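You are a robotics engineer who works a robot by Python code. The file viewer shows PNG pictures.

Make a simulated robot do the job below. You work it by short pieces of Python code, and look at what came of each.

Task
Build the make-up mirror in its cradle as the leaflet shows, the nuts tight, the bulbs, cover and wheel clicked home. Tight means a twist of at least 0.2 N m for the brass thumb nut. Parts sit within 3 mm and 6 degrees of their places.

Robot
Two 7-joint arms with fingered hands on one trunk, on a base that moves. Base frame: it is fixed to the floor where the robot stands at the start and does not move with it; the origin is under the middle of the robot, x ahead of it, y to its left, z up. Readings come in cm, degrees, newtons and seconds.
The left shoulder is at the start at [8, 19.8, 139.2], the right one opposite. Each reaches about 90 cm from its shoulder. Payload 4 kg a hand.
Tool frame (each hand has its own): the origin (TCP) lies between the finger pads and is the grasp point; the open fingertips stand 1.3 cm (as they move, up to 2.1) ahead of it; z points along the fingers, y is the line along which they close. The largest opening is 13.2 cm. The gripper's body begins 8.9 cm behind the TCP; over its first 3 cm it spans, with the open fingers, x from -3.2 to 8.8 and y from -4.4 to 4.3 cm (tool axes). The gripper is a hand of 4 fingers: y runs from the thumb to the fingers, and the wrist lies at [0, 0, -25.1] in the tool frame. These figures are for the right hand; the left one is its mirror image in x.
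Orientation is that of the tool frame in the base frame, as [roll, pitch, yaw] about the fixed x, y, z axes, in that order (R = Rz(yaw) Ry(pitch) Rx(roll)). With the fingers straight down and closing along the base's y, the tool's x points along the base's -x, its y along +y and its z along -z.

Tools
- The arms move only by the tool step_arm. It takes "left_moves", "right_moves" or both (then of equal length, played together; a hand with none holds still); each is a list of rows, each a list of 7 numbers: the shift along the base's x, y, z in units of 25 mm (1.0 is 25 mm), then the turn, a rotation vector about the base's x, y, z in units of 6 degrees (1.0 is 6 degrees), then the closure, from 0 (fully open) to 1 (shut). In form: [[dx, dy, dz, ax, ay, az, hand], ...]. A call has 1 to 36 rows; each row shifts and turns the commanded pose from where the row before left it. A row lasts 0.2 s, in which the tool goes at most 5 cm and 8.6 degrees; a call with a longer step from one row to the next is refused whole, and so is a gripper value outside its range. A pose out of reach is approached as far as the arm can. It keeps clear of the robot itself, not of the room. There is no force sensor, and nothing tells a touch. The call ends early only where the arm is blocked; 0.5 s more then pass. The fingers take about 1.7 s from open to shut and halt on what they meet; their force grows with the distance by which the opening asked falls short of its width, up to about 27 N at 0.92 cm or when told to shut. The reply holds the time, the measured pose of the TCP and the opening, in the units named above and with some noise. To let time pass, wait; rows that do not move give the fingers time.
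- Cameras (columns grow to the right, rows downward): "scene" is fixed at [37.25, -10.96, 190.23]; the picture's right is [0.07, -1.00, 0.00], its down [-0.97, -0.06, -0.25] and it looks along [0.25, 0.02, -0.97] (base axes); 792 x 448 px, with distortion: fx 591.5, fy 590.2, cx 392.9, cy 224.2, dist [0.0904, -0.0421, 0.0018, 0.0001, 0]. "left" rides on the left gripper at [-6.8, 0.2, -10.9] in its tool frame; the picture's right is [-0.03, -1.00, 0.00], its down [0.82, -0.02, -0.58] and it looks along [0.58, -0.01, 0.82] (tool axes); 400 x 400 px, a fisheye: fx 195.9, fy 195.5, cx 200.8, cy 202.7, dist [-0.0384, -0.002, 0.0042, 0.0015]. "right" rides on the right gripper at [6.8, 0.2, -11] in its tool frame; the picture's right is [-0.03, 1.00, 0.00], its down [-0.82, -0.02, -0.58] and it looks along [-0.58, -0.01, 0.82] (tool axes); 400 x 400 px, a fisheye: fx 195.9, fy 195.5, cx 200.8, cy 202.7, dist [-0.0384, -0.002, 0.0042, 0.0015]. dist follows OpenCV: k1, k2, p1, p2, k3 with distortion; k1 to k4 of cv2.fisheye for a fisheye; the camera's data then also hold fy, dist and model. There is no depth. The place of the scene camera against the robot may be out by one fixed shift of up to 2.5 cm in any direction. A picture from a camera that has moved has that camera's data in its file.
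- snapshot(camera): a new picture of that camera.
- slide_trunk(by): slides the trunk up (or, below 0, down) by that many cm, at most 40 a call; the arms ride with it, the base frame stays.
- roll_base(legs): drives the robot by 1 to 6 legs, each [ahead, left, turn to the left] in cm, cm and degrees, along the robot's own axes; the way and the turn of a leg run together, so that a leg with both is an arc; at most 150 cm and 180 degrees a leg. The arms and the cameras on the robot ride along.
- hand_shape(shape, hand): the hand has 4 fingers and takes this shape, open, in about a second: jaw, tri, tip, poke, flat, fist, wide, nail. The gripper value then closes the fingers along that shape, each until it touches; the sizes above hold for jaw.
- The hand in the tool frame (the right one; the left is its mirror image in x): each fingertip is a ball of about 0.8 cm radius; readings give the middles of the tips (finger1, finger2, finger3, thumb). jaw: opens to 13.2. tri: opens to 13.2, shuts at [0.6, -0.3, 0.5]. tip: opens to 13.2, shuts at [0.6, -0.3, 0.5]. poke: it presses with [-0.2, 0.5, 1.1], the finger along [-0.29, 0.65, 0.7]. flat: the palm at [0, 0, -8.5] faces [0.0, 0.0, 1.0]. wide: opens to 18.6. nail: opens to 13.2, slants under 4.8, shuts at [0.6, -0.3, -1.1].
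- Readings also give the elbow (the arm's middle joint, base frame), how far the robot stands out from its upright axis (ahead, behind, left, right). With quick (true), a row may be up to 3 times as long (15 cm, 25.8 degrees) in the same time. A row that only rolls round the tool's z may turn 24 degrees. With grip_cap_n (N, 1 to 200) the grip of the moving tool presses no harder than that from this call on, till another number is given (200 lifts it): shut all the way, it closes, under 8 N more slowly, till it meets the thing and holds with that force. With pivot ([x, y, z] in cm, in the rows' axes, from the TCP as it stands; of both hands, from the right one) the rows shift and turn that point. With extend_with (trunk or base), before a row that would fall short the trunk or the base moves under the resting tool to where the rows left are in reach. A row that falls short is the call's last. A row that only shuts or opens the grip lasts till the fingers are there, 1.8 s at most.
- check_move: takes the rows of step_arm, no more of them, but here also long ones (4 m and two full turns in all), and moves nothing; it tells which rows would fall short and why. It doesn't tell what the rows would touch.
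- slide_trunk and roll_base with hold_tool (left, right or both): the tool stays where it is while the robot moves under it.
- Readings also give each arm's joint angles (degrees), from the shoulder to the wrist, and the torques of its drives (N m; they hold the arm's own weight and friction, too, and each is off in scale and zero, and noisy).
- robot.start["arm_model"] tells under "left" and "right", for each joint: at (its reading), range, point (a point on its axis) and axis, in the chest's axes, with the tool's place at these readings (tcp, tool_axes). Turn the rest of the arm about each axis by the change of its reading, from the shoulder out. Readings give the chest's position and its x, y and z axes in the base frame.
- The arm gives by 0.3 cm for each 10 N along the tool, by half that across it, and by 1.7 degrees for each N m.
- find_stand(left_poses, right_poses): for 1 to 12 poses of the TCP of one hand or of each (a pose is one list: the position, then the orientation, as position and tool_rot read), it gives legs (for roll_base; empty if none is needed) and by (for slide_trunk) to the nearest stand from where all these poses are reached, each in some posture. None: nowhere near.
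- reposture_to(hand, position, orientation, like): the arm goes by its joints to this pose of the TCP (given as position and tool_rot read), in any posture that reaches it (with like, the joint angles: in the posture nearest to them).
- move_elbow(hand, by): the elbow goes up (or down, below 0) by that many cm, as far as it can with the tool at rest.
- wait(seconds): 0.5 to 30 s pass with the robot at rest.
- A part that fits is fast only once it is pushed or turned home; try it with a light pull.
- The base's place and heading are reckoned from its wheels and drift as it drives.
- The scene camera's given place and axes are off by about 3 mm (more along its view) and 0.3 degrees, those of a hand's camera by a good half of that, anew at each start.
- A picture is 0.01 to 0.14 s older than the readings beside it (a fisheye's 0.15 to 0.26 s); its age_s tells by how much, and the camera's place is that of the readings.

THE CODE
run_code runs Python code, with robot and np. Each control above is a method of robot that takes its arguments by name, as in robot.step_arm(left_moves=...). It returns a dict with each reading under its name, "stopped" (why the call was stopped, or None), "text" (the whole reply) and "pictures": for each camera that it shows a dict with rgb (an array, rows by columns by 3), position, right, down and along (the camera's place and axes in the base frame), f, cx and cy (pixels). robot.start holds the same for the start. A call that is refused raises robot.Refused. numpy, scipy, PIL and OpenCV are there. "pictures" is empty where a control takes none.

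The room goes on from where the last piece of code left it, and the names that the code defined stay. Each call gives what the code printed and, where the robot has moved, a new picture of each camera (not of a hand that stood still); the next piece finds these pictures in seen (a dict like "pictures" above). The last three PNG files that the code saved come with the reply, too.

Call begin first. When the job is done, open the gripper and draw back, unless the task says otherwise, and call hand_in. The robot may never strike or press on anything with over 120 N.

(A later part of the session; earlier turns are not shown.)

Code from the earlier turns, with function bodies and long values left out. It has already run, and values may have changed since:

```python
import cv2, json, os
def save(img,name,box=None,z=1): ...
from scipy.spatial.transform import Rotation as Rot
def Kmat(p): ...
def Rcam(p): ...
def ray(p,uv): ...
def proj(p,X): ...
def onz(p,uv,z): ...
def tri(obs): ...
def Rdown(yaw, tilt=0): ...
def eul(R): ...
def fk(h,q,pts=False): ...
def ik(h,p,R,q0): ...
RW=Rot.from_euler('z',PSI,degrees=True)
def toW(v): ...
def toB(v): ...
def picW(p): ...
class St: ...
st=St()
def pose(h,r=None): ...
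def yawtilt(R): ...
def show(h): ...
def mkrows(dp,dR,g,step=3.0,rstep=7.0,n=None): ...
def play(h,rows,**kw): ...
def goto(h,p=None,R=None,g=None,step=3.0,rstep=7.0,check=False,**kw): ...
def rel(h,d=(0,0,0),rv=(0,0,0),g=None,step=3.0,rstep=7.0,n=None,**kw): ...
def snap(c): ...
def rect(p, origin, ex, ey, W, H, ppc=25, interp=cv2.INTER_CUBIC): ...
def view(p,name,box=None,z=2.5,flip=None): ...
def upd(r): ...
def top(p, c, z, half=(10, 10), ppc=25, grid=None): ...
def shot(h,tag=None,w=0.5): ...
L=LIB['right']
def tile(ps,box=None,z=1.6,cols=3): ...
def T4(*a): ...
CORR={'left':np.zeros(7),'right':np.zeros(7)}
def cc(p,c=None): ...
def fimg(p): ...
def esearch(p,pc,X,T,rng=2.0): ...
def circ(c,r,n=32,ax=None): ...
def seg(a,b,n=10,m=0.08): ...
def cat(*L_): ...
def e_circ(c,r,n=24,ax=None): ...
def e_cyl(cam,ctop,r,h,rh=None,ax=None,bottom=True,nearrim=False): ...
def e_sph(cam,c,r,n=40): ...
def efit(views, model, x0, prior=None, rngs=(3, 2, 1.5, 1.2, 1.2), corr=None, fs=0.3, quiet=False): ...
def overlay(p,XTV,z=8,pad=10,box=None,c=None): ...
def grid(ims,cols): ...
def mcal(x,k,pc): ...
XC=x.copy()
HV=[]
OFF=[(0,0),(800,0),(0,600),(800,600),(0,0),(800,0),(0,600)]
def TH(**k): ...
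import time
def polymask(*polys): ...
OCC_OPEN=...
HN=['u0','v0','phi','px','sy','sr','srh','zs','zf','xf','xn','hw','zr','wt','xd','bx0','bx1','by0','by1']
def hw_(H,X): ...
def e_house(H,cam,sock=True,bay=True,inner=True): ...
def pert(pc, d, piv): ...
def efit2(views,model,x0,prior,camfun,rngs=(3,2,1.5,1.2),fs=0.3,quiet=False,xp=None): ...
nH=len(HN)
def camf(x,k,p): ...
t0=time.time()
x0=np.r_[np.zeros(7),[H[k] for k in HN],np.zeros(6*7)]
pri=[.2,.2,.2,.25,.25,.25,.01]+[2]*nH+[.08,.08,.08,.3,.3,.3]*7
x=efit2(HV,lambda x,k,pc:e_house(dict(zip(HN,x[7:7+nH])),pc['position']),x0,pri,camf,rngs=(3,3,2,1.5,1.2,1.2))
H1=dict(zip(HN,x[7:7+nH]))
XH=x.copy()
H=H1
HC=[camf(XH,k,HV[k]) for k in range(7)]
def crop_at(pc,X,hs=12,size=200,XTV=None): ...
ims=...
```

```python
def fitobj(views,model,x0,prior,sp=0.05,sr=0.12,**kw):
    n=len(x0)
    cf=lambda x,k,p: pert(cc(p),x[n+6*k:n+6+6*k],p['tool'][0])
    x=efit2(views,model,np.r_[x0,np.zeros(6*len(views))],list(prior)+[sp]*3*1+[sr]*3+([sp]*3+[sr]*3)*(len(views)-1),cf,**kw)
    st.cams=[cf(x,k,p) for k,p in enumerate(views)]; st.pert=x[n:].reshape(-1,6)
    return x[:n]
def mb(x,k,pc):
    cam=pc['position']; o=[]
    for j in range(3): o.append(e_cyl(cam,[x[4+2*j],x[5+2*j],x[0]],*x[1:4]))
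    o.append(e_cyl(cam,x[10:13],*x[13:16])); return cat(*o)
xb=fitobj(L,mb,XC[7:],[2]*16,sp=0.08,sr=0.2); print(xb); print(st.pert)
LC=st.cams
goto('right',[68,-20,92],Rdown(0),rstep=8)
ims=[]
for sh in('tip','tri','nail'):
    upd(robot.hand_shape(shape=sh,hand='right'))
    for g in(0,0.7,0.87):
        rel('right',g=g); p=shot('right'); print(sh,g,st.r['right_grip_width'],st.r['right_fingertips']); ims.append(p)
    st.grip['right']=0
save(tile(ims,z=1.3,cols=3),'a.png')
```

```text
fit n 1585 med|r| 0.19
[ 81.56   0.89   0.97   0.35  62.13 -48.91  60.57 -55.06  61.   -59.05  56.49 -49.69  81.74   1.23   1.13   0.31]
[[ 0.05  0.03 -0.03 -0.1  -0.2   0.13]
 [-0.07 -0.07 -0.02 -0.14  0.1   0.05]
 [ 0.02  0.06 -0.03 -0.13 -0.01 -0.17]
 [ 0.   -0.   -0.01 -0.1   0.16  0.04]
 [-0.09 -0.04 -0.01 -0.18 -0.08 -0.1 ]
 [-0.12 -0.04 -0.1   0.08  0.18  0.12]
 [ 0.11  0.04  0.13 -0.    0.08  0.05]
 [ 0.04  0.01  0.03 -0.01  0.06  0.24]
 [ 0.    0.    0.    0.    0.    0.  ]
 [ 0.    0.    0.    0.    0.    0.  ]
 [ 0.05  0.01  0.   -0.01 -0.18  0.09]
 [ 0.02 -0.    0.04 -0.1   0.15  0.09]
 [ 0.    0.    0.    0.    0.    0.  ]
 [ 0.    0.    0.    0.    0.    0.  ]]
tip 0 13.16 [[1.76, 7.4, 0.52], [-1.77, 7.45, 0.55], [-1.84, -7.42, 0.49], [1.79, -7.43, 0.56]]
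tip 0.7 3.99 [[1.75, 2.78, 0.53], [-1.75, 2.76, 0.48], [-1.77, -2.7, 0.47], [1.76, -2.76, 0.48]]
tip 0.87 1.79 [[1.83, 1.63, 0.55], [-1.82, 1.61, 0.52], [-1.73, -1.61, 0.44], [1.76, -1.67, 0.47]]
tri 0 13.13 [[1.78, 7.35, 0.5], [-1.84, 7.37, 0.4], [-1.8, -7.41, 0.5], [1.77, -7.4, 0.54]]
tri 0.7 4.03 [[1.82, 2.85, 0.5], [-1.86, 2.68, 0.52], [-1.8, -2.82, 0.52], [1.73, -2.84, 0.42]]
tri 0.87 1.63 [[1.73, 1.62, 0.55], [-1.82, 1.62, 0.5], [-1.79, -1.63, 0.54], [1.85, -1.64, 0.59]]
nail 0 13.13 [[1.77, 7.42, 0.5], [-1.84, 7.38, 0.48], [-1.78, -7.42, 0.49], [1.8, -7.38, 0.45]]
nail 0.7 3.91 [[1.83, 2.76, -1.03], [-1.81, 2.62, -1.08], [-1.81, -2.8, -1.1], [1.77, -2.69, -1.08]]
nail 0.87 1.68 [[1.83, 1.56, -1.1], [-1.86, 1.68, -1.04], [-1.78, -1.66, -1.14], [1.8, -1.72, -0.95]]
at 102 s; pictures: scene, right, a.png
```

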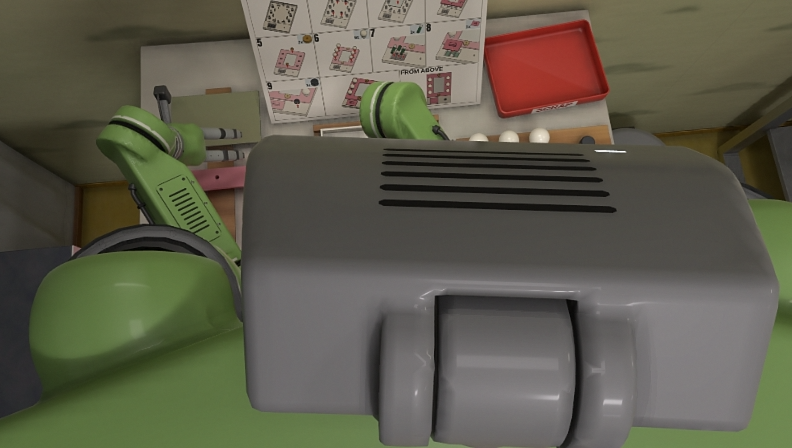

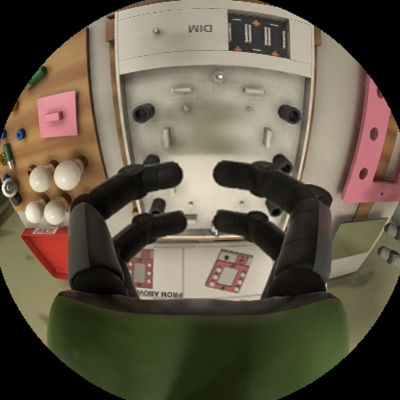

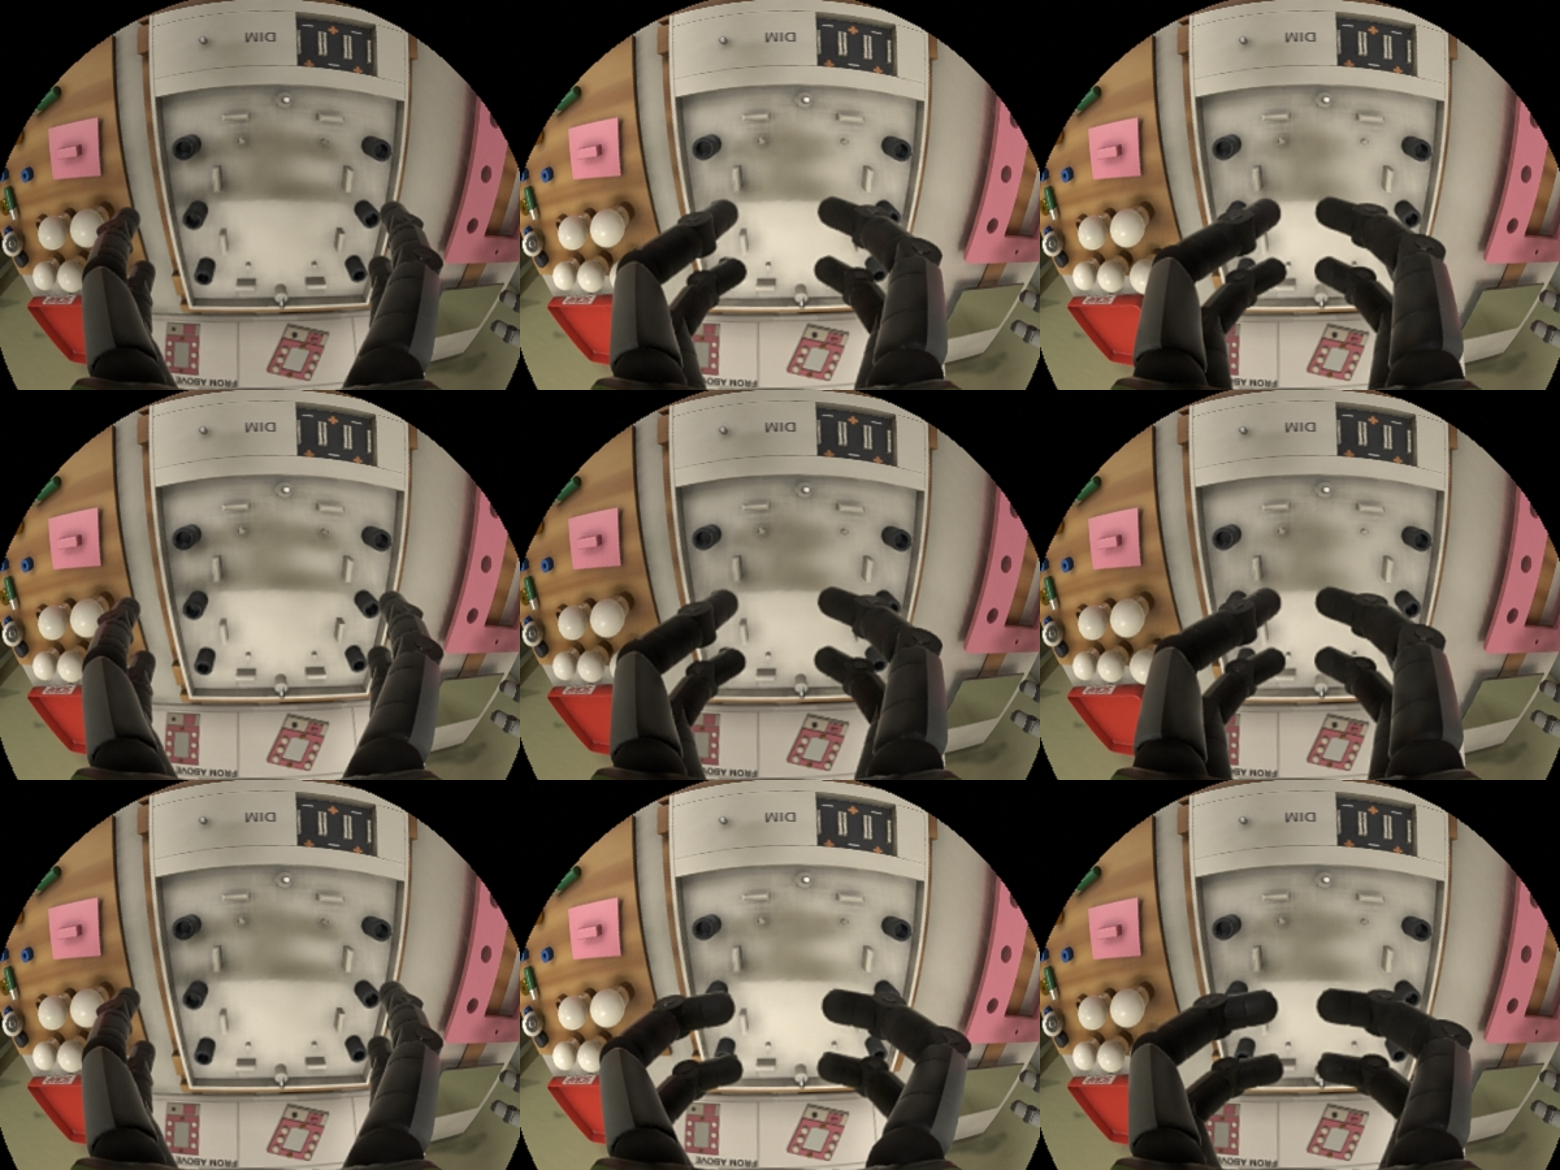

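```python
L=L[:7]
upd(robot.hand_shape(shape='tip',hand='right')); st.grip['right']=0
goto('right',[68,-20,90],Rdown(90),g=0.86,rstep=8); show('right')
def chest():
    return toW(st.r['chest position']), RW.inv().as_matrix()@np.array(st.r['chest axes']).T
def ikW(h,p,R,q0=None):
    c,A=chest(); q0=np.array(st.r[h+'_joint angles']) if q0 is None else np.array(q0,float)
    return ik(h,A.T@(np.array(p)-c),A.T@R.as_matrix(),q0)
for yw,tl in((-60,70),(-90,70),(-70,50)): print(ikW('left',[68,-5,91],Rdown(yw,tl)))
```

```text
right p [ 67.98 -19.84  90.13] yaw,tilt,roll [89.9 -0.3 -0.1] w 1.87 q [-34.7, -19.7, 46.9, 78.8, 129.7, 134.5, -15.8] t 105.8
(array([  -0.09,  -11.5 ,  -12.11,  146.06,  164.  ,  118.94, -172.  ]), np.float64(21.736384198204686))
(array([ -15.67,  -12.76,  -12.1 ,  144.12,  164.  ,  115.4 , -172.  ]), np.float64(27.583600176033187))
(array([  -6.86,  -14.64,  -12.1 ,  140.58,  164.  ,  109.93, -172.  ]), np.float64(15.204709889345354))
at 106 s; pictures: scene, right
```

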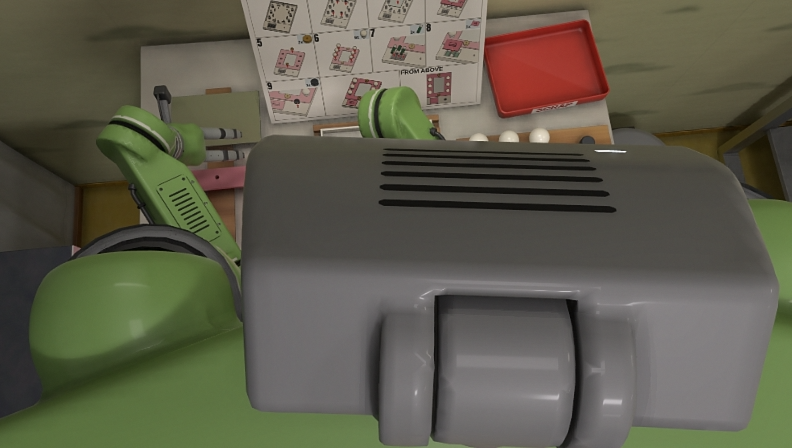

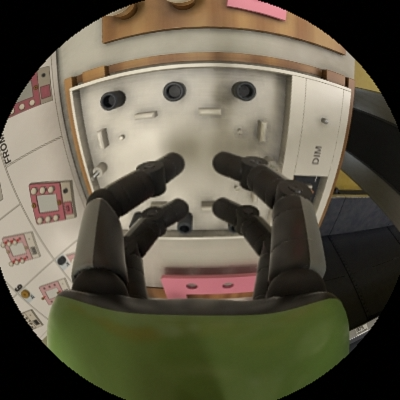

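```python
print(ikW('left',[69,-3,89],Rdown(90,-30),[10,-20,40,90,130,130,-40]))
goto('left',[72,10,93],Rdown(0,0)); show('left')
goto('left',[70,8,93],Rdown(90,0),rstep=8); show('left')
goto('left',[68,-4,89],Rdown(90,-30)); show('left'); print(st.r['left_elbow'])
ims=[shot('left')]
rel('right',g=0.6); ims.append(shot('left'))
rel('right',g=0.15); ims.append(shot('left'))
upd(robot.hand_shape(shape='nail',hand='right')); rel('right',g=0.86); ims.append(shot('left'))
save(tile(ims,box=(100,120,300,300),z=4,cols=2),'a.png')
```

```text
(array([ 18.44, -22.96,  37.03,  86.96, 156.77, 139.08, -63.36]), np.float64(2.8122688738954174e-05))
left p [71.95  9.92 92.98] yaw,tilt,roll [0.2 0.2 0. ] w 13.18 q [17.6, -28.8, 62.8, 73.0, 129.3, 135.6, -157.7] t 107.0
left p [69.91  7.99 93.02] yaw,tilt,roll [90.   0.1 -0. ] w 13.18 q [15.4, -26.1, 48.5, 89.4, 121.8, 145.5, -73.1] t 109.7
left p [68.18 -4.01 88.99] yaw,tilt,roll [ 89.8 -30.4   0.1] w 13.18 q [17.3, -22.2, 32.6, 91.4, 156.8, 139.9, -62.6] t 111.2
[38.52, 5.94, 108.0]
at 119 s; pictures: scene, left, a.png
```

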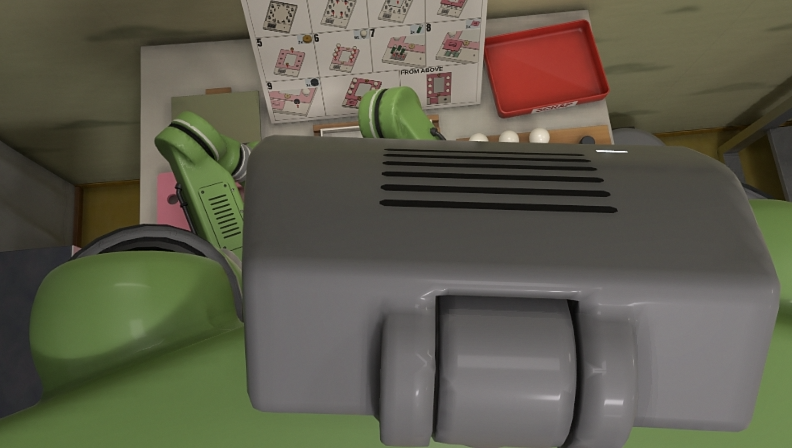

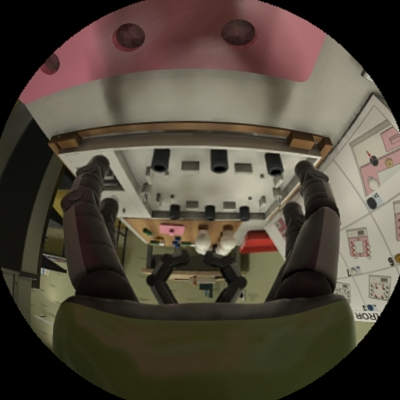

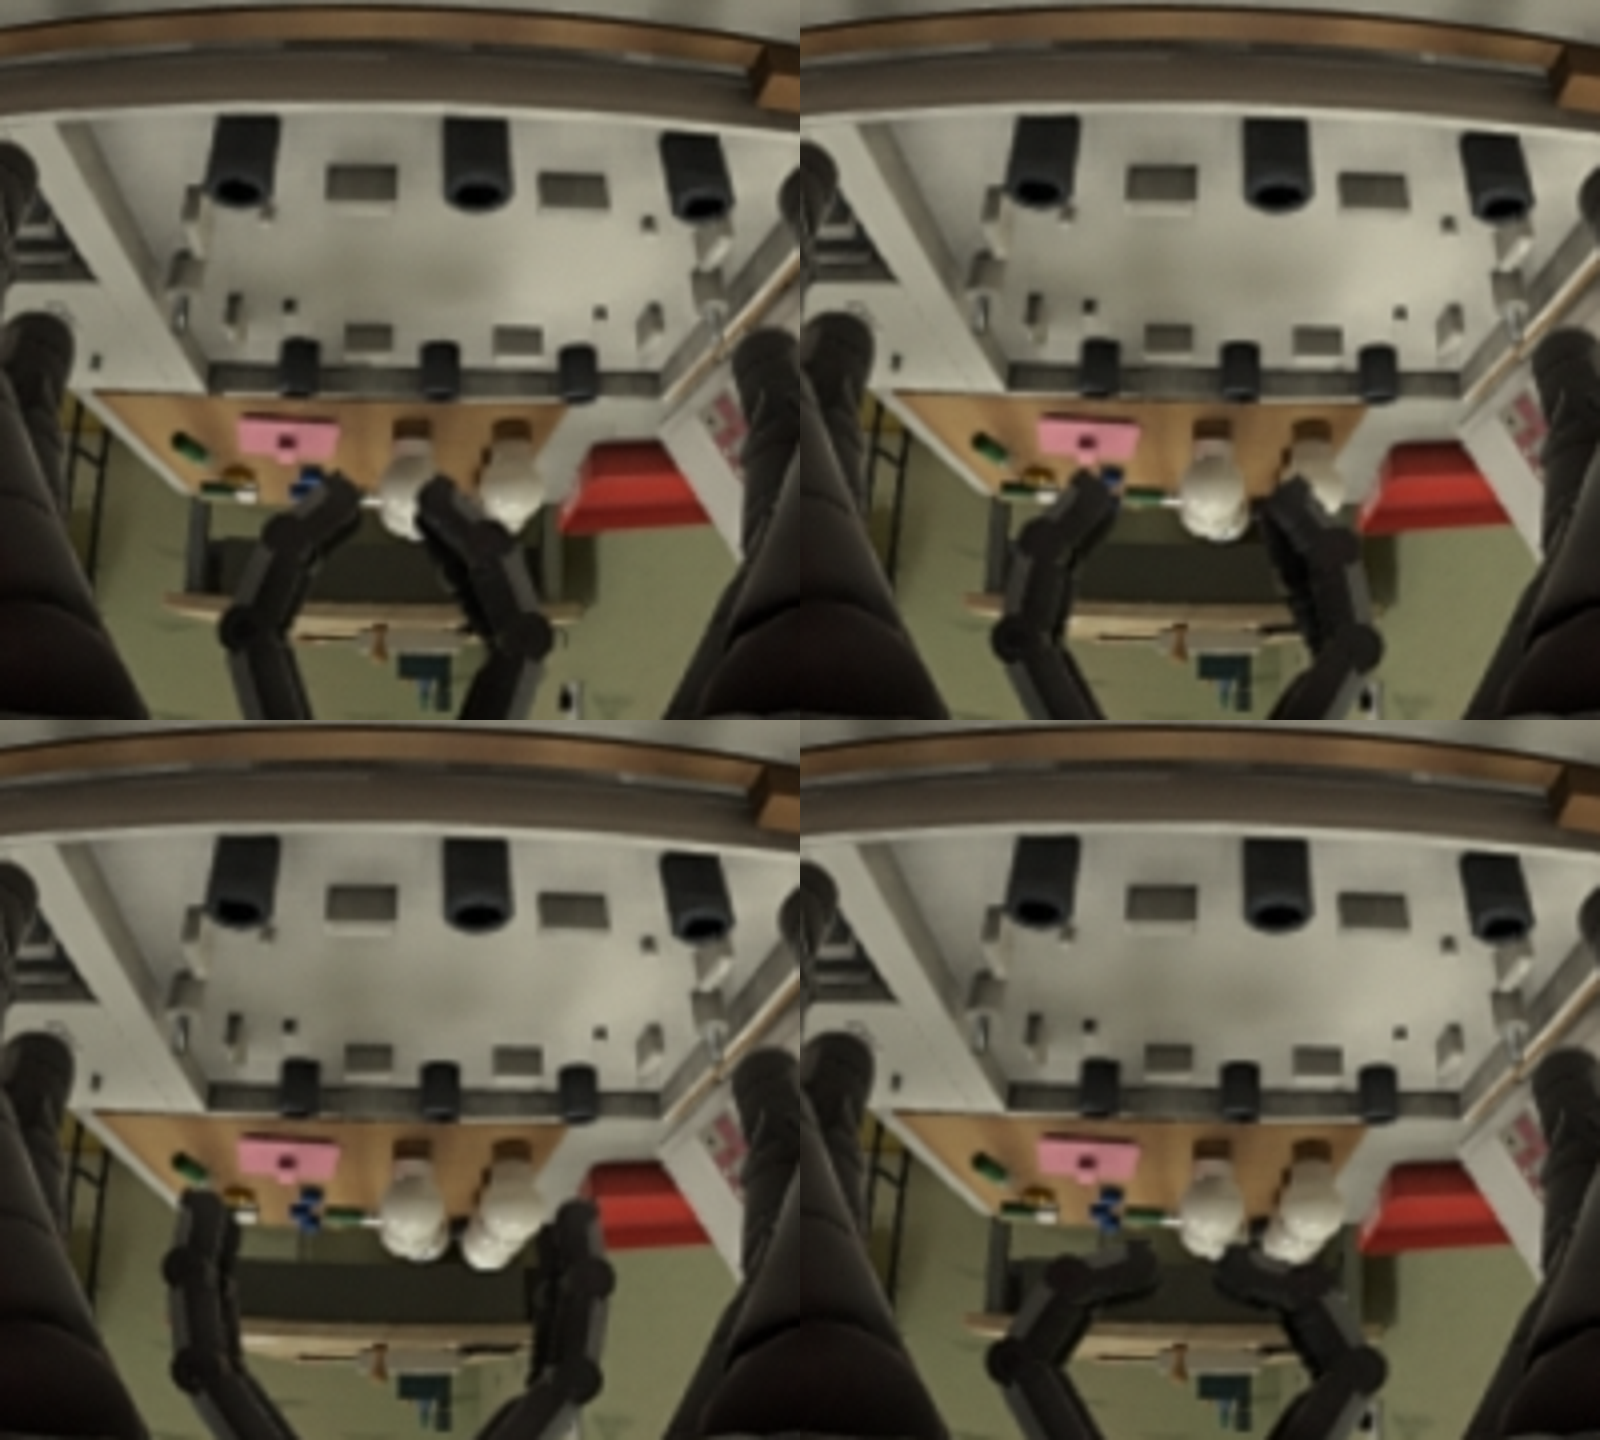

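```python
upd(robot.hand_shape(shape='tip',hand='right')); st.grip['right']=0
goto('left',[69,6,93],Rdown(90,-10))
goto('right',[68,-20,91],Rdown(0),g=0.8,rstep=8)
def tips(h,n=1):
    T=[np.array(st.r[h+'_fingertips'])]
    for i in range(n-1): upd(robot.wait(seconds=0.5)); T.append(np.array(st.r[h+'_fingertips']))
    return np.mean(T,0)
p=shot('right'); T=tips('right',4); print(T)
P,R=p['tool']; pc=cc(p)
save(overlay(p,cat(*[e_sph(pc['position'],P+R.apply(t),0.8) for t in T]),z=9,box=(130,130,270,250)),'a.png')
```

```text
[[ 1.79  2.16  0.54]
 [-1.8   2.11  0.43]
 [-1.75 -2.1   0.53]
 [ 1.77 -2.08  0.5 ]]
at 126 s; pictures: scene, right, left, a.png
```

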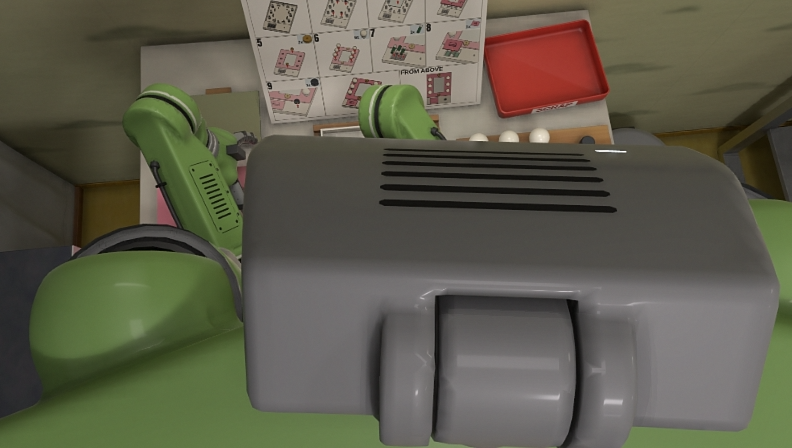

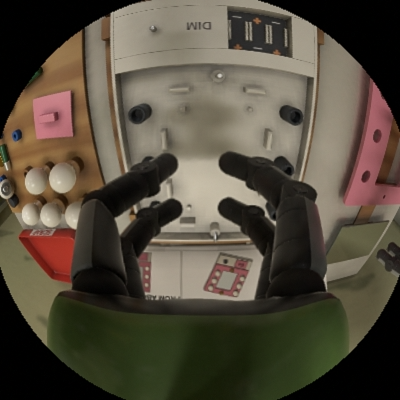

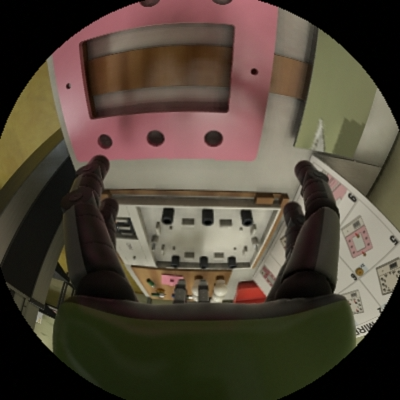

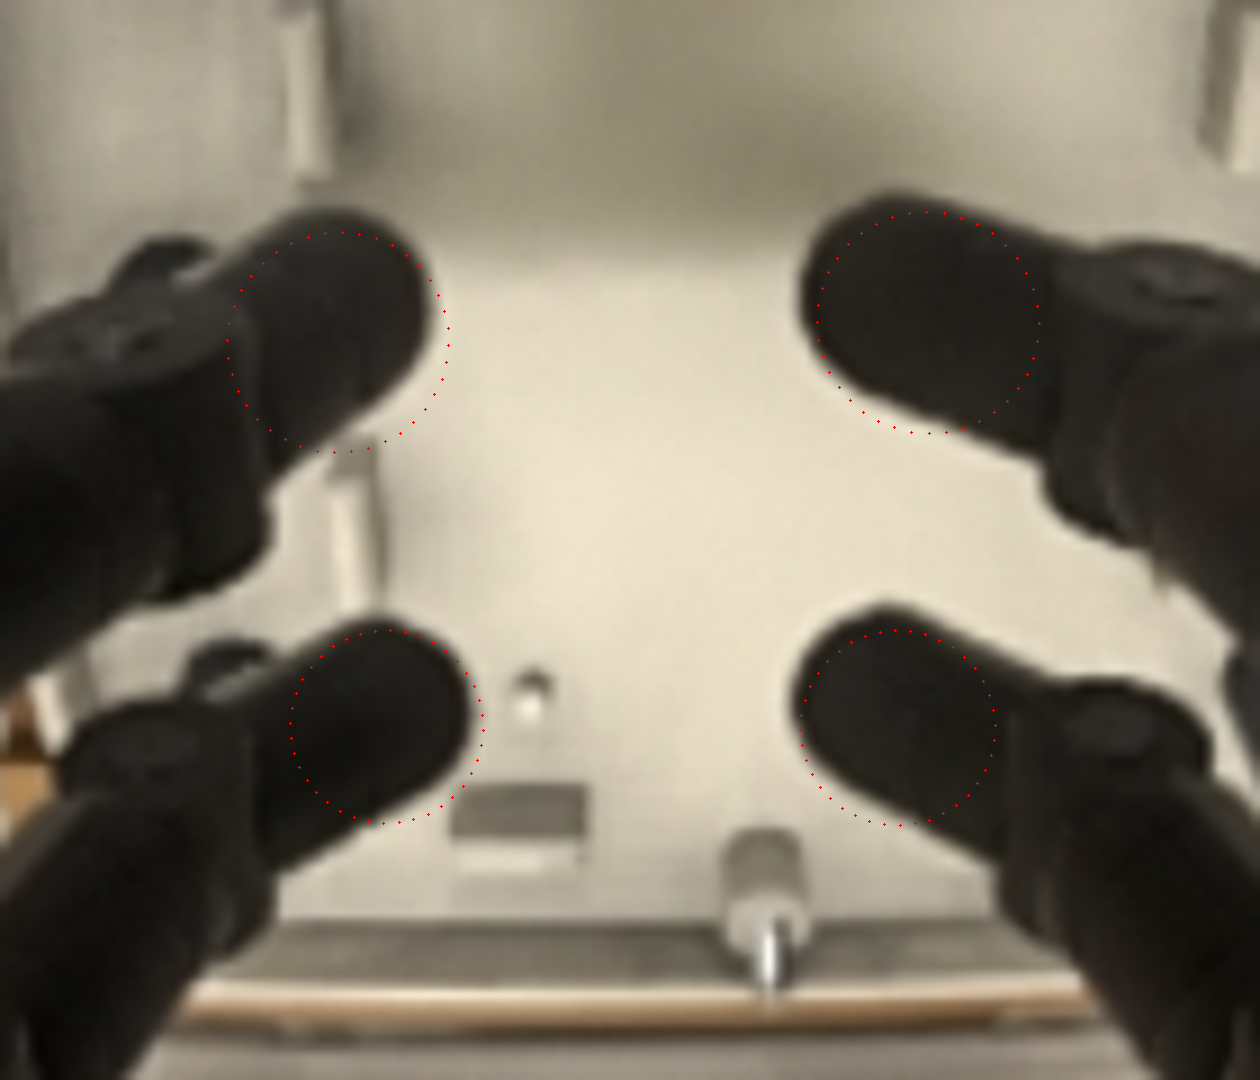

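```python
def e_box(cam,c,ex,hx,hy,z0,z1,n=8,top=True):
    ex=np.array([ex[0],ex[1],0.]); ey=np.array([-ex[1],ex[0],0.]); c=np.array([c[0],c[1],0.]); Z=np.array([0,0,1.]); o=[]
    faces=[(ex,hx,ey,hy),(ey,hy,-ex,hx),(-ex,hx,-ey,hy),(-ey,hy,ex,hx)]; vis=[(cam-(c+N*d))@N>0 for N,d,_,_ in faces]
    for i,(N,d,Tt,l) in enumerate(faces):
        a=c+N*d-Tt*l; b=c+N*d+Tt*l
        X,T,v=seg(a+Z*z0,b+Z*z0,n,.15); o.append((X,T,v&vis[i]))
        X,T,v=seg(a+Z*z1,b+Z*z1,n,.15); o.append((X,T,v&top))
        X,T,v=seg(b+Z*z0,b+Z*z1,4,.2); o.append((X,T,v&(vis[i]|vis[(i+1)%4])))
    return cat(*o)
def mrib(x,k,pc):
    o=[]; ex=hw_(H,[1,0,0])-hw_(H,[0,0,0])
    for i in(-1,1):
        for j in(-1,1):
            o.append(e_box(pc['position'],hw_(H,[i*x[0],j*x[1],0]),ex,x[2],x[3],H['zf'],x[4]))
            o.append(e_box(pc['position'],hw_(H,[i*x[5],j*x[6],0]),ex,x[3],x[2],H['zf'],x[4]))
    return cat(*o)
xr=efit2(HC,mrib,[3.5,5.85,1.2,0.25,81.6,8.85,3.7],[1]*7,lambda x,k,p:p); print(xr)
def mst(x,k,pc):
    o=[]
    for i in(-1,1):
        o.append(e_cyl(pc['position'],hw_(H,[i*x[0],0,x[1]]),x[2],x[1]-H['zf'],nearrim=True))
    o.append(e_cyl(pc['position'],hw_(H,[x[3],x[4],x[5]]),x[6],x[5]-H['zr']))
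    return cat(*o)
xs=efit2(HC,mst,[10.2,81.8,0.65,-16,-6.2,82.6,0.3],[1]*7,lambda x,k,p:p,rngs=(2,1.5,1.2)); print(xs)
save(grid([overlay(HC[k],cat(mrib(xr,0,HC[k]),mst(xs,0,HC[k])),z=4,box=b) for k,b in((1,(110,0,290,200)),(4,(110,70,290,270)))],2),'a.png')
```

```text
fit n 2850 med|r| 0.31
[ 3.3   5.84  1.1   0.26 81.62  8.85  3.9 ]
fit n 590 med|r| 0.21
[ 10.21  81.82   0.71 -15.98  -6.19  82.79   0.26]
at 126 s; pictures: a.png
```

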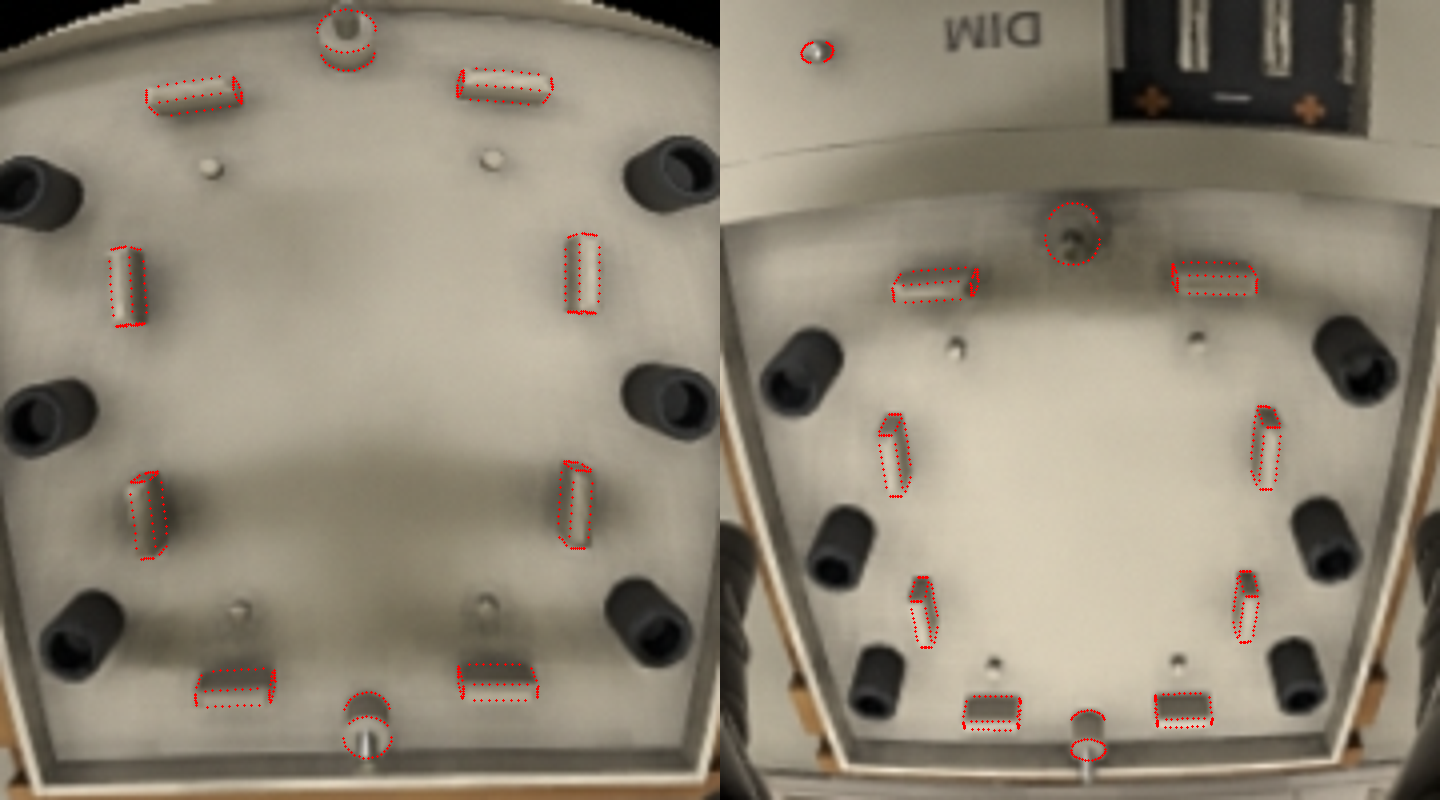

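```python
ZB=80.55
OBJ={}
def o_cyl(c,r,z0,z1):
    def f(X):
        a=np.hypot(X[:,0]-c[0],X[:,1]-c[1])-r; b=np.maximum(z0-X[:,2],X[:,2]-z1)
        return np.hypot(np.maximum(a,0),np.maximum(b,0))+np.minimum(np.maximum(a,b),0)
    return f
def o_box(c,yaw,hx,hy,z0,z1):
    cs,sn=np.cos(np.radians(yaw)),np.sin(np.radians(yaw))
    def f(X):
        dx=X[:,0]-c[0]; dy=X[:,1]-c[1]
        q=np.stack([np.abs(cs*dx+sn*dy)-hx,np.abs(-sn*dx+cs*dy)-hy,np.maximum(z0-X[:,2],X[:,2]-z1)],1)
        return np.linalg.norm(np.maximum(q,0),axis=1)+np.minimum(q.max(1),0)
    return f
def o_sph(c,r): return lambda X: np.linalg.norm(X-np.array(c),axis=1)-r
def o_cap(a,b,r):
    a=np.array(a,float); b=np.array(b,float)
    def f(X):
        t=np.clip((X-a)@(b-a)/((b-a)@(b-a)),0,1); return np.linalg.norm(X-a-t[:,None]*(b-a),axis=1)-r
    return f
def hp(x,y,z=0): return hw_(H,[x,y,z])
for i in(-1,1):
    for j in(-1,1):
        OBJ['srib%d%d'%(i,j)]=o_box(hp(3.3*i,5.84*j),0,1.1,.26,80,81.75); OBJ['erib%d%d'%(i,j)]=o_box(hp(8.85*i,3.9*j),0,.26,1.1,80,81.75)
    OBJ['boss%d'%i]=o_cyl(hp(10.2*i,0),.71,80,81.85); OBJ['stud%d'%i]=o_cyl(hp(10.2*i,0),.3,80,83.7)
    OBJ['wall%d'%i]=o_box(hp(-4,10.8*i),0,16,.2,79,81.85)
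    for k in(-1,0,1): OBJ['sock%d%d'%(k,i)]=o_cyl(hp(6.6*k,8.2*i),1,80,82.55)
OBJ['wallf']=o_box(hp(11.8,0),0,.2,11,79,81.85); OBJ['deck']=o_box(hp(-15.9,0),0,4.1,11,79,81.85); OBJ['shaft']=o_cyl(hp(-16,-6.2),.3,81,82.9)
lean=np.radians(26)
OBJ['leaflet']=lambda X: np.maximum(-((X[:,0]-86.3)*np.cos(lean)-(X[:,2]-79.5)*np.sin(lean)),np.abs(X[:,1]+18.3)-21.5)
BUL={'b1':[69.2,-37.5],'b2':[69.2,-43.15],'b4':[74.95,-37.5],'b5':[74.95,-43.15],'b6':[74.95,-48.9]}
for k,c in BUL.items(): OBJ[k]=o_sph([*c,84.85],2.05); OBJ[k+'h']=o_cyl(c,1.2,80,83.5)
OBJ['b3h']=o_cyl([69.2,-48.9],1.2,80,82)
SP={'s1':[62.13,-48.91],'s2':[60.57,-55.06],'s3':[61.0,-59.05],'s4':[69.3,-59]}
for k,c in SP.items(): OBJ[k]=o_cyl(c,.9,80,81.55)
OBJ['n1']=o_cyl([56.5,-49.7],1.25,80,81.75); OBJ['n2']=o_cyl([65.2,-57],1.25,80,81.75)
OBJ['wheel']=o_cyl([74,-58.5],1.35,80,82.5); OBJ['fallen']=o_cap([71.3,-58,82.6],[70.5,-55.5,84.5],2.05)
OBJ['cover']=o_box([61.3,-39.6],-8,3.2,3.9,80,81.5); OBJ['covh']=o_box([61.3,-39.6],-8,.6,1.7,80,82.8)
OBJ['bat1']=o_cap([54.5,-41,81.25],[55,-45,81.25],.75); OBJ['bat2']=o_cap([52.5,-55.2,81.25],[56,-55.1,81.25],.75); OBJ['bat3']=o_cap([63,-54.8,81.25],[66.8,-55,81.25],.75)
def fing(t):
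    d=np.interp(t,[.8,1.74,3.44,6.4,7.4],[2,2,1.8,.7,0]); e=np.interp(t,[.8,1.74,3.44,6.4,7.4],[1.3,1.4,1.6,2.2,2.4])
    k1=np.interp(t,[.8,1.74,3.44,6.4,7.4],[4.9,5.4,6.4,7.2,7.3])
    J=np.array([[t,.5],[t+d,.5-e],[k1,-4.4],[3.5,-9]]); r=[.8,.8,.95,1.1]; o=[]
    for i in range(3):
        for a in np.linspace(0,1,7): o.append([*(J[i]*(1-a)+J[i+1]*a),r[i]*(1-a)+r[i+1]*a])
    return np.array(o)
def handpts(tp,tm,h='right'):
    o=[]
    for x_,t in((1.8,tp),(-1.8,tm)):
        f=fing(t)
        for sg in(-1,1): o.append(np.c_[np.full(len(f),x_),sg*f[:,0],f[:,1],f[:,2]])
    sx=1 if h=='right' else -1
    o.append(np.array([[0,0,-13,4.8],[0,0,-18,5],[0,0,-24,5.5],[7*sx,0,-11.3,2.2]]))
    return np.vstack(o)
def clear(P,R,tp,tm=None,skip=(),h='right',n=3):
    A=handpts(tp,tp if tm is None else tm,h); X=np.array(P)+R.apply(A[:,:3])
    d=sorted((round(float((f(X)-A[:,3]).min()),2),k) for k,f in OBJ.items() if k not in skip)
    return d[:n]
def tcp_for(G,R,gp): return np.array(G,float)-R.apply(gp)
for yaw in(15,20,25,30,35,40,45):
    R=Rdown(yaw); print('place',yaw,clear(tcp_for(hp(-6.6,-3.6,80.24+.95),R,[1.8,0,.5]),R,2.0,2.0),clear(tcp_for(hp(-6.6,-3.6,80.24+1.25),R,[1.8,0,.5]),R,2.0,2.0)[:1])
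for k,c in SP.items():
    res=[]
    for yaw in range(-180,180,10):
        R=Rdown(yaw); P=tcp_for([*c,ZB+.85],R,[1.8,0,.5]); res.append((min(clear(P,R,2.2,skip=[k])[0],clear(P,R,1.7,.8,skip=[k])[0]),yaw))
    print(k,sorted(res,reverse=True)[:8])
```

```text
place 15 [(-0.64, 'srib-1-1'), (-0.49, 'sock-1-1'), (0.8, 'sock0-1')] [(-0.38, 'srib-1-1')]
place 20 [(-0.37, 'srib-1-1'), (-0.16, 'sock-1-1'), (0.87, 'sock0-1')] [(-0.18, 'srib-1-1')]
place 25 [(-0.1, 'srib-1-1'), (0.18, 'sock-1-1'), (0.6, 'stud-1')] [(0.11, 'srib-1-1')]
place 30 [(-0.08, 'srib-1-1'), (0.22, 'stud-1'), (0.38, 'boss-1')] [(0.04, 'srib-1-1')]
place 35 [(-0.3, 'srib-1-1'), (-0.14, 'stud-1'), (0.21, 'boss-1')] [(-0.14, 'srib-1-1')]
place 40 [(-0.49, 'srib-1-1'), (-0.43, 'stud-1'), (0.1, 'boss-1')] [(-0.29, 'stud-1')]
place 45 [(-0.63, 'srib-1-1'), (-0.55, 'stud-1'), (0.03, 'erib-1-1')] [(-0.4, 'srib-1-1')]
s1 [((0.87, 'bat3'), 10), ((0.58, 'b2'), 0), ((0.46, 'b2'), 80), ((0.44, 'bat3'), -100), ((0.36, 'cover'), 70), ((0.33, 'n1'), -90), ((0.27, 'cover'), 20), ((0.26, 'n1'), -80)]
s2 [((-0.08, 'bat3'), 60), ((-0.34, 's3'), -180), ((-0.39, 'bat2'), 130), ((-0.46, 'bat3'), 70), ((-0.55, 'bat3'), 120), ((-0.55, 'bat3'), 50), ((-0.63, 'bat2'), -170), ((-0.64, 'bat2'), 170)]
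s3 [((1.34, 'n2'), -110), ((1.29, 'bat2'), -120), ((1.11, 's2'), -130), ((0.81, 'n2'), -100), ((0.63, 's2'), -140), ((0.31, 'n2'), -90), ((0.18, 's2'), -150), ((0.11, 'bat3'), 160)]
s4 [((-0.1, 'fallen'), -140), ((-0.34, 'fallen'), -130), ((-0.6, 'n2'), -150), ((-0.6, 'fallen'), -120), ((-0.9, 'fallen'), -110), ((-0.91, 'n2'), -160), ((-0.95, 'fallen'), 70), ((-1.02, 'fallen'), 10)]
at 126 s; pictures: none, as the robot has not moved
```

```python
def perr(h,P,R):
    p,r_=pose(h); return np.array(P)-p,np.degrees((R*r_.inv()).as_rotvec())
def fine(h,P,R,tol=0.04,rtol=0.25,n=4,verbose=False,gain=0.8,zfree=False):
    for i in range(n+1):
        upd(robot.wait(seconds=0.5)); e,a=perr(h,P,R)
        if zfree: e[2]=0
        if verbose: print('  err',e,a)
        if (np.linalg.norm(e)<tol and np.linalg.norm(a)<rtol) or i==n: break
        rel(h,e*gain,a*gain)
    return e,a
def G_(w): return 1-w/13.18
GP=np.array([1.88,-0.12,0.5])
R=Rdown(10); P=tcp_for([*SP['s1'],ZB+.85],R,GP)
goto('right',[62,-30,92.5],R,g=G_(2.8)); goto('right',[P[0],P[1],92.5],R); show('right')
goto('right',P+[0,0,3],R,step=2); print(fine('right',P+[0,0,3],R,verbose=True))
p=shot('right'); show('right')
def msp(x,k,pc): return e_cyl(pc['position'],[x[0],x[1],x[2]],0.89,0.98,0.35)
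x=efit2([p],msp,[*SP['s1'],81.55],[1,1,.001],lambda x,k,p:cc(p)); print(x)
save(overlay(p,msp(x,0,cc(p)),z=6,box=(120,60,280,240)),'a.png')
```

```text
right p [ 63.99 -48.49  92.38] yaw,tilt,roll [10.2 -0.1  0.1] w 2.78 q [18.5, -36.9, 49.5, 98.2, 123.1, 144.0, 3.9] t 129.6
  err [-0.16  0.09 -0.12] [ 0.02 -0.1  -0.2 ]
  err [ 0.13 -0.28  0.06] [ 0.02 -0.1   0.3 ]
  err [ 0.03  0.   -0.02] [ 0.13  0.43 -0.2 ]
  err [-0.07 -0.08  0.06] [ 0.05 -0.3   0.3 ]
  err [ 0.11  0.07 -0.  ] [ 0.06  0.21 -0.1 ]
(array([ 0.11,  0.07, -0.  ]), array([ 0.06,  0.21, -0.1 ]))
right p [ 63.84 -48.53  84.9 ] yaw,tilt,roll [10.1  0.2 -0.1] w 2.78 q [18.5, -30.3, 33.5, 97.3, 136.4, 124.6, 17.2] t 135.9
fit n 48 med|r| 0.17
[ 62.23 -48.91  81.55]
at 136 s; pictures: scene, right, a.png
```

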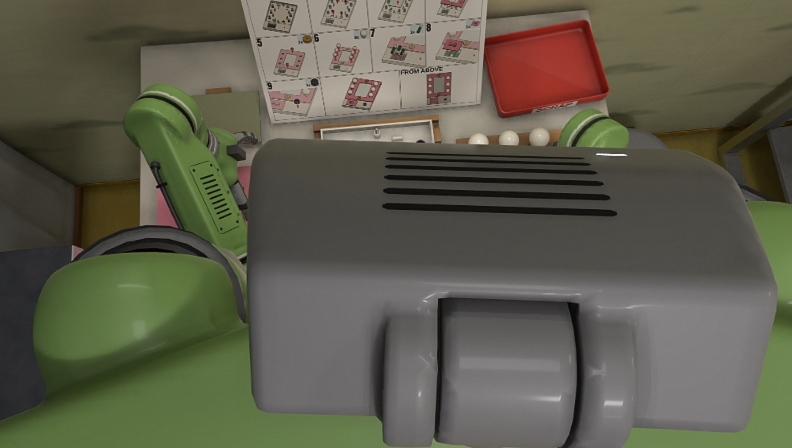

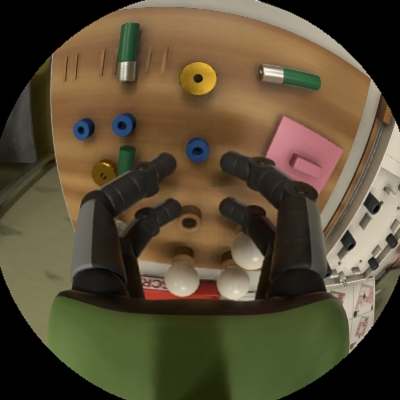

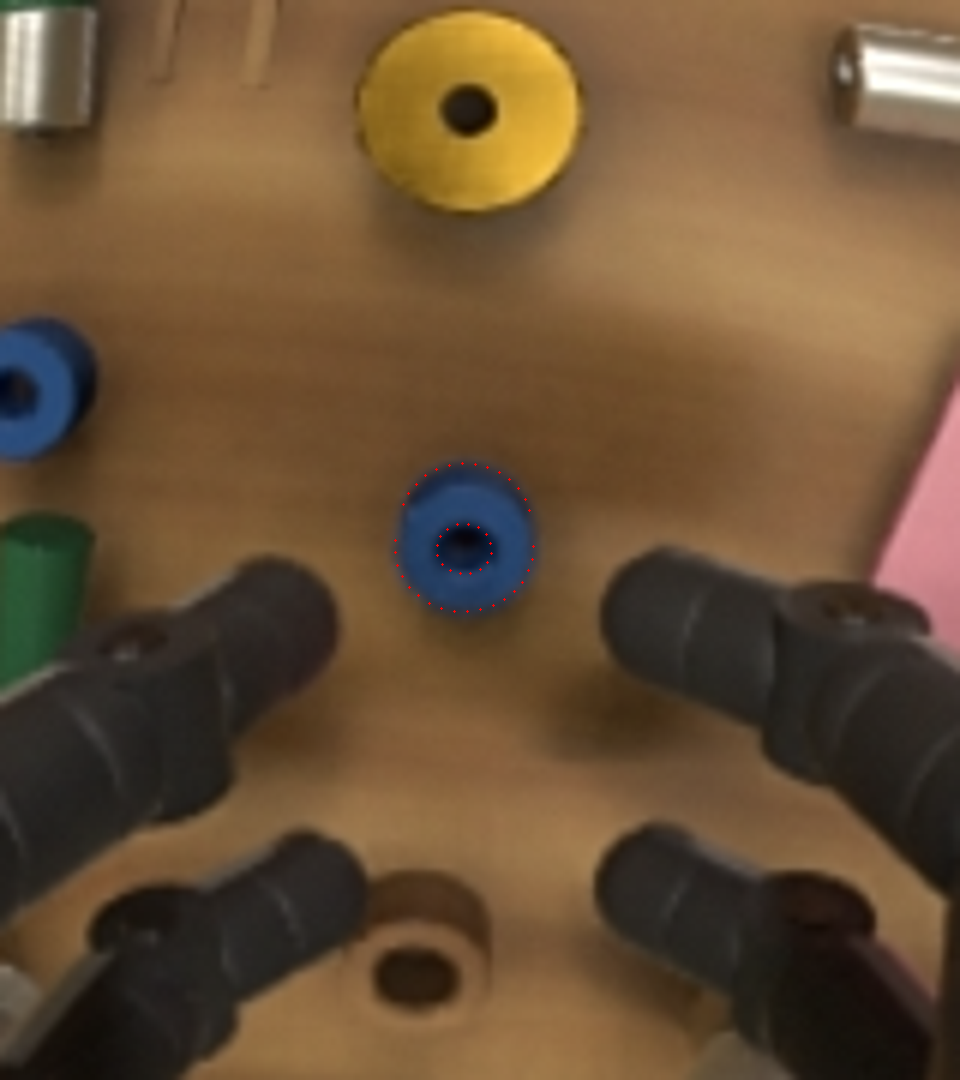

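```python
def pr(tag):
    upd(robot.wait(seconds=0.5)); e,a=perr('right',P+[0,0,3],R); print(tag,-e,-a,st.r['chest position'],st.r['time_s'])
pr('s')
for i in range(3): rel('right',[0,0,0]); pr('zero')
for i in range(4): rel('right',[0.05,0,0]); pr('+x.05')
for i in range(4): rel('right',[-0.05,0,0],n=3); pr('-x.05')
for i in range(4): rel('right',[0,0.05,0]); pr('+y.05')
for i in range(4): rel('right',[0,0,-0.1]); pr('-z.1')
```

```text
s [-0.12 -0.07  0.  ] [-0.06 -0.21  0.1 ] [33.41, -14.93, 139.05] 136.4
zero [-0.12 -0.07  0.  ] [-0.06 -0.21  0.1 ] [33.41, -14.93, 139.05] 137.2
zero [-0.12 -0.07  0.  ] [-0.06 -0.21  0.1 ] [33.41, -14.93, 139.05] 138.0
zero [-0.12 -0.07  0.  ] [-0.06 -0.21  0.1 ] [33.41, -14.93, 139.05] 138.8
+x.05 [-0.01 -0.05  0.08] [-0.06 -0.21  0.1 ] [33.41, -14.93, 139.05] 139.7
+x.05 [-0.03 -0.14 -0.02] [-0.06 -0.21  0.1 ] [33.41, -14.93, 139.05] 140.7
+x.05 [ 0.18 -0.04 -0.14] [-0.06 -0.21  0.1 ] [33.41, -14.93, 139.05] 141.8
+x.05 [ 0.06 -0.24 -0.05] [-0.06 -0.21  0.1 ] [33.41, -14.93, 139.05] 142.8
-x.05 [ 0.06 -0.14  0.02] [-0.06 -0.21  0.1 ] [33.41, -14.93, 139.05] 144.1
-x.05 [-0.02 -0.15  0.09] [-0.06 -0.21  0.1 ] [33.41, -14.93, 139.05] 145.3
-x.05 [-0.04 -0.13  0.04] [-0.06 -0.21  0.1 ] [33.41, -14.93, 139.05] 146.5
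-x.05 [-0.19  0.04 -0.07] [-0.06 -0.21  0.1 ] [33.41, -14.93, 139.05] 148.1
+y.05 [-0.21  0.05 -0.11] [-0.06 -0.21  0.1 ] [33.41, -14.93, 139.05] 149.0
+y.05 [-0.22  0.16 -0.07] [-0.06 -0.21  0.1 ] [33.41, -14.93, 139.05] 150.3
+y.05 [-0.13  0.15 -0.19] [-0.06 -0.21  0.1 ] [33.41, -14.93, 139.05] 151.3
+y.05 [-0.12  0.14 -0.18] [-0.06 -0.21  0.1 ] [33.41, -14.93, 139.05] 152.1
-z.1 [-0.21  0.19 -0.12] [-0.06 -0.21  0.1 ] [33.41, -14.93, 139.05] 153.1
-z.1 [-0.25  0.36 -0.22] [-0.06 -0.21  0.1 ] [33.41, -14.93, 139.05] 154.3
-z.1 [-0.25  0.25 -0.23] [-0.06 -0.21  0.1 ] [33.4, -14.93, 139.05] 155.1
-z.1 [-0.13  0.18 -0.38] [-0.06 -0.21  0.1 ] [33.41, -14.93, 139.05] 156.3
at 156 s; pictures: scene, right
```

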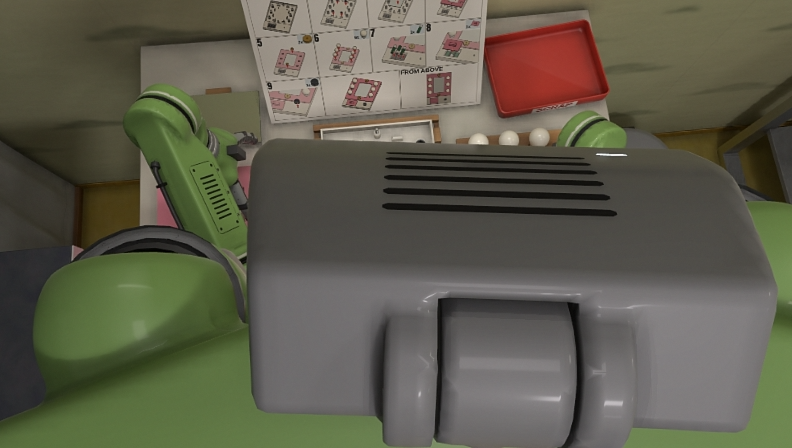

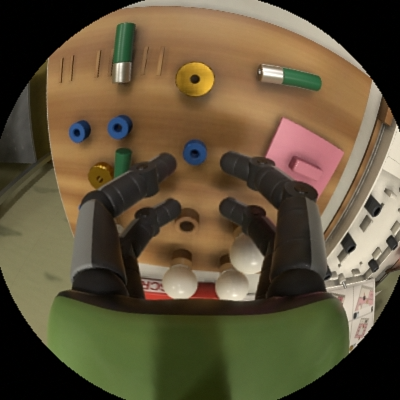

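```python
p0=shot('right'); pc0=cc(p0)
def m2(x,k,pc): return cat(e_cyl(pc['position'],[x[0],x[1],81.55],0.89,0.98,0.35),e_cyl(pc['position'],[x[2],x[3],81.75],1.23,1.15,0.3),e_cyl(pc['position'],[x[4],x[5],81.55],0.89,0.98,0.35),e_cyl(pc['position'],[x[6],x[7],81.55],0.89,0.98,0.35))
xa=efit2([p0],m2,[62.2,-48.9,56.5,-49.7,*SP['s2'],*SP['s3']],[1]*8,lambda x,k,p:pc0,quiet=True); print(xa)
cum=np.zeros(3)
for d in [[.05,0,0]]*4+[[0,-.05,0]]*4+[[0,0,.1]]*3:
    rel('right',d); cum+=d; p=shot('right')
    t=efit2([p],lambda x,k,pc:m2(xa,k,pc),np.zeros(3),[1]*3,lambda x,k,p:pert(pc0,np.r_[x,0,0,0],np.zeros(3)),quiet=True)
    print('cmd',cum,'read',p['tool'][0]-p0['tool'][0],'seen',t)
```

```text
[ 62.11 -48.92  56.49 -49.69  60.57 -55.02  60.99 -58.98]
cmd [0.05 0.   0.  ] read [-0.   -0.01  0.  ] seen [ 0. -0.  0.]
cmd [0.1 0.  0. ] read [-0.   -0.01  0.  ] seen [ 0. -0. -0.]
cmd [0.15 0.   0.  ] read [ 0.14 -0.09 -0.1 ] seen [ 0.12  0.01 -0.01]
cmd [0.2 0.  0. ] read [ 0.04 -0.08  0.12] seen [0.18 0.02 0.1 ]
cmd [ 0.2  -0.05  0.  ] read [ 0.17 -0.15 -0.12] seen [ 0.26 -0.08  0.06]
cmd [ 0.2 -0.1  0. ] read [ 0.18 -0.16 -0.19] seen [ 0.24 -0.16  0.01]
cmd [ 0.2  -0.15  0.  ] read [ 0.18 -0.16 -0.19] seen [ 0.24 -0.16  0.01]
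cmd [ 0.2 -0.2  0. ] read [ 0.18 -0.16 -0.19] seen [ 0.23 -0.16  0.01]
cmd [ 0.2 -0.2  0.1] read [ 0.16 -0.27 -0.06] seen [ 0.17 -0.2  -0.82]
cmd [ 0.2 -0.2  0.2] read [ 0.15 -0.37  0.21] seen [ 0.16 -0.2  -0.71]
cmd [ 0.2 -0.2  0.3] read [ 0.15 -0.37  0.21] seen [ 0.16 -0.18 -0.67]
at 167 s; pictures: scene
```

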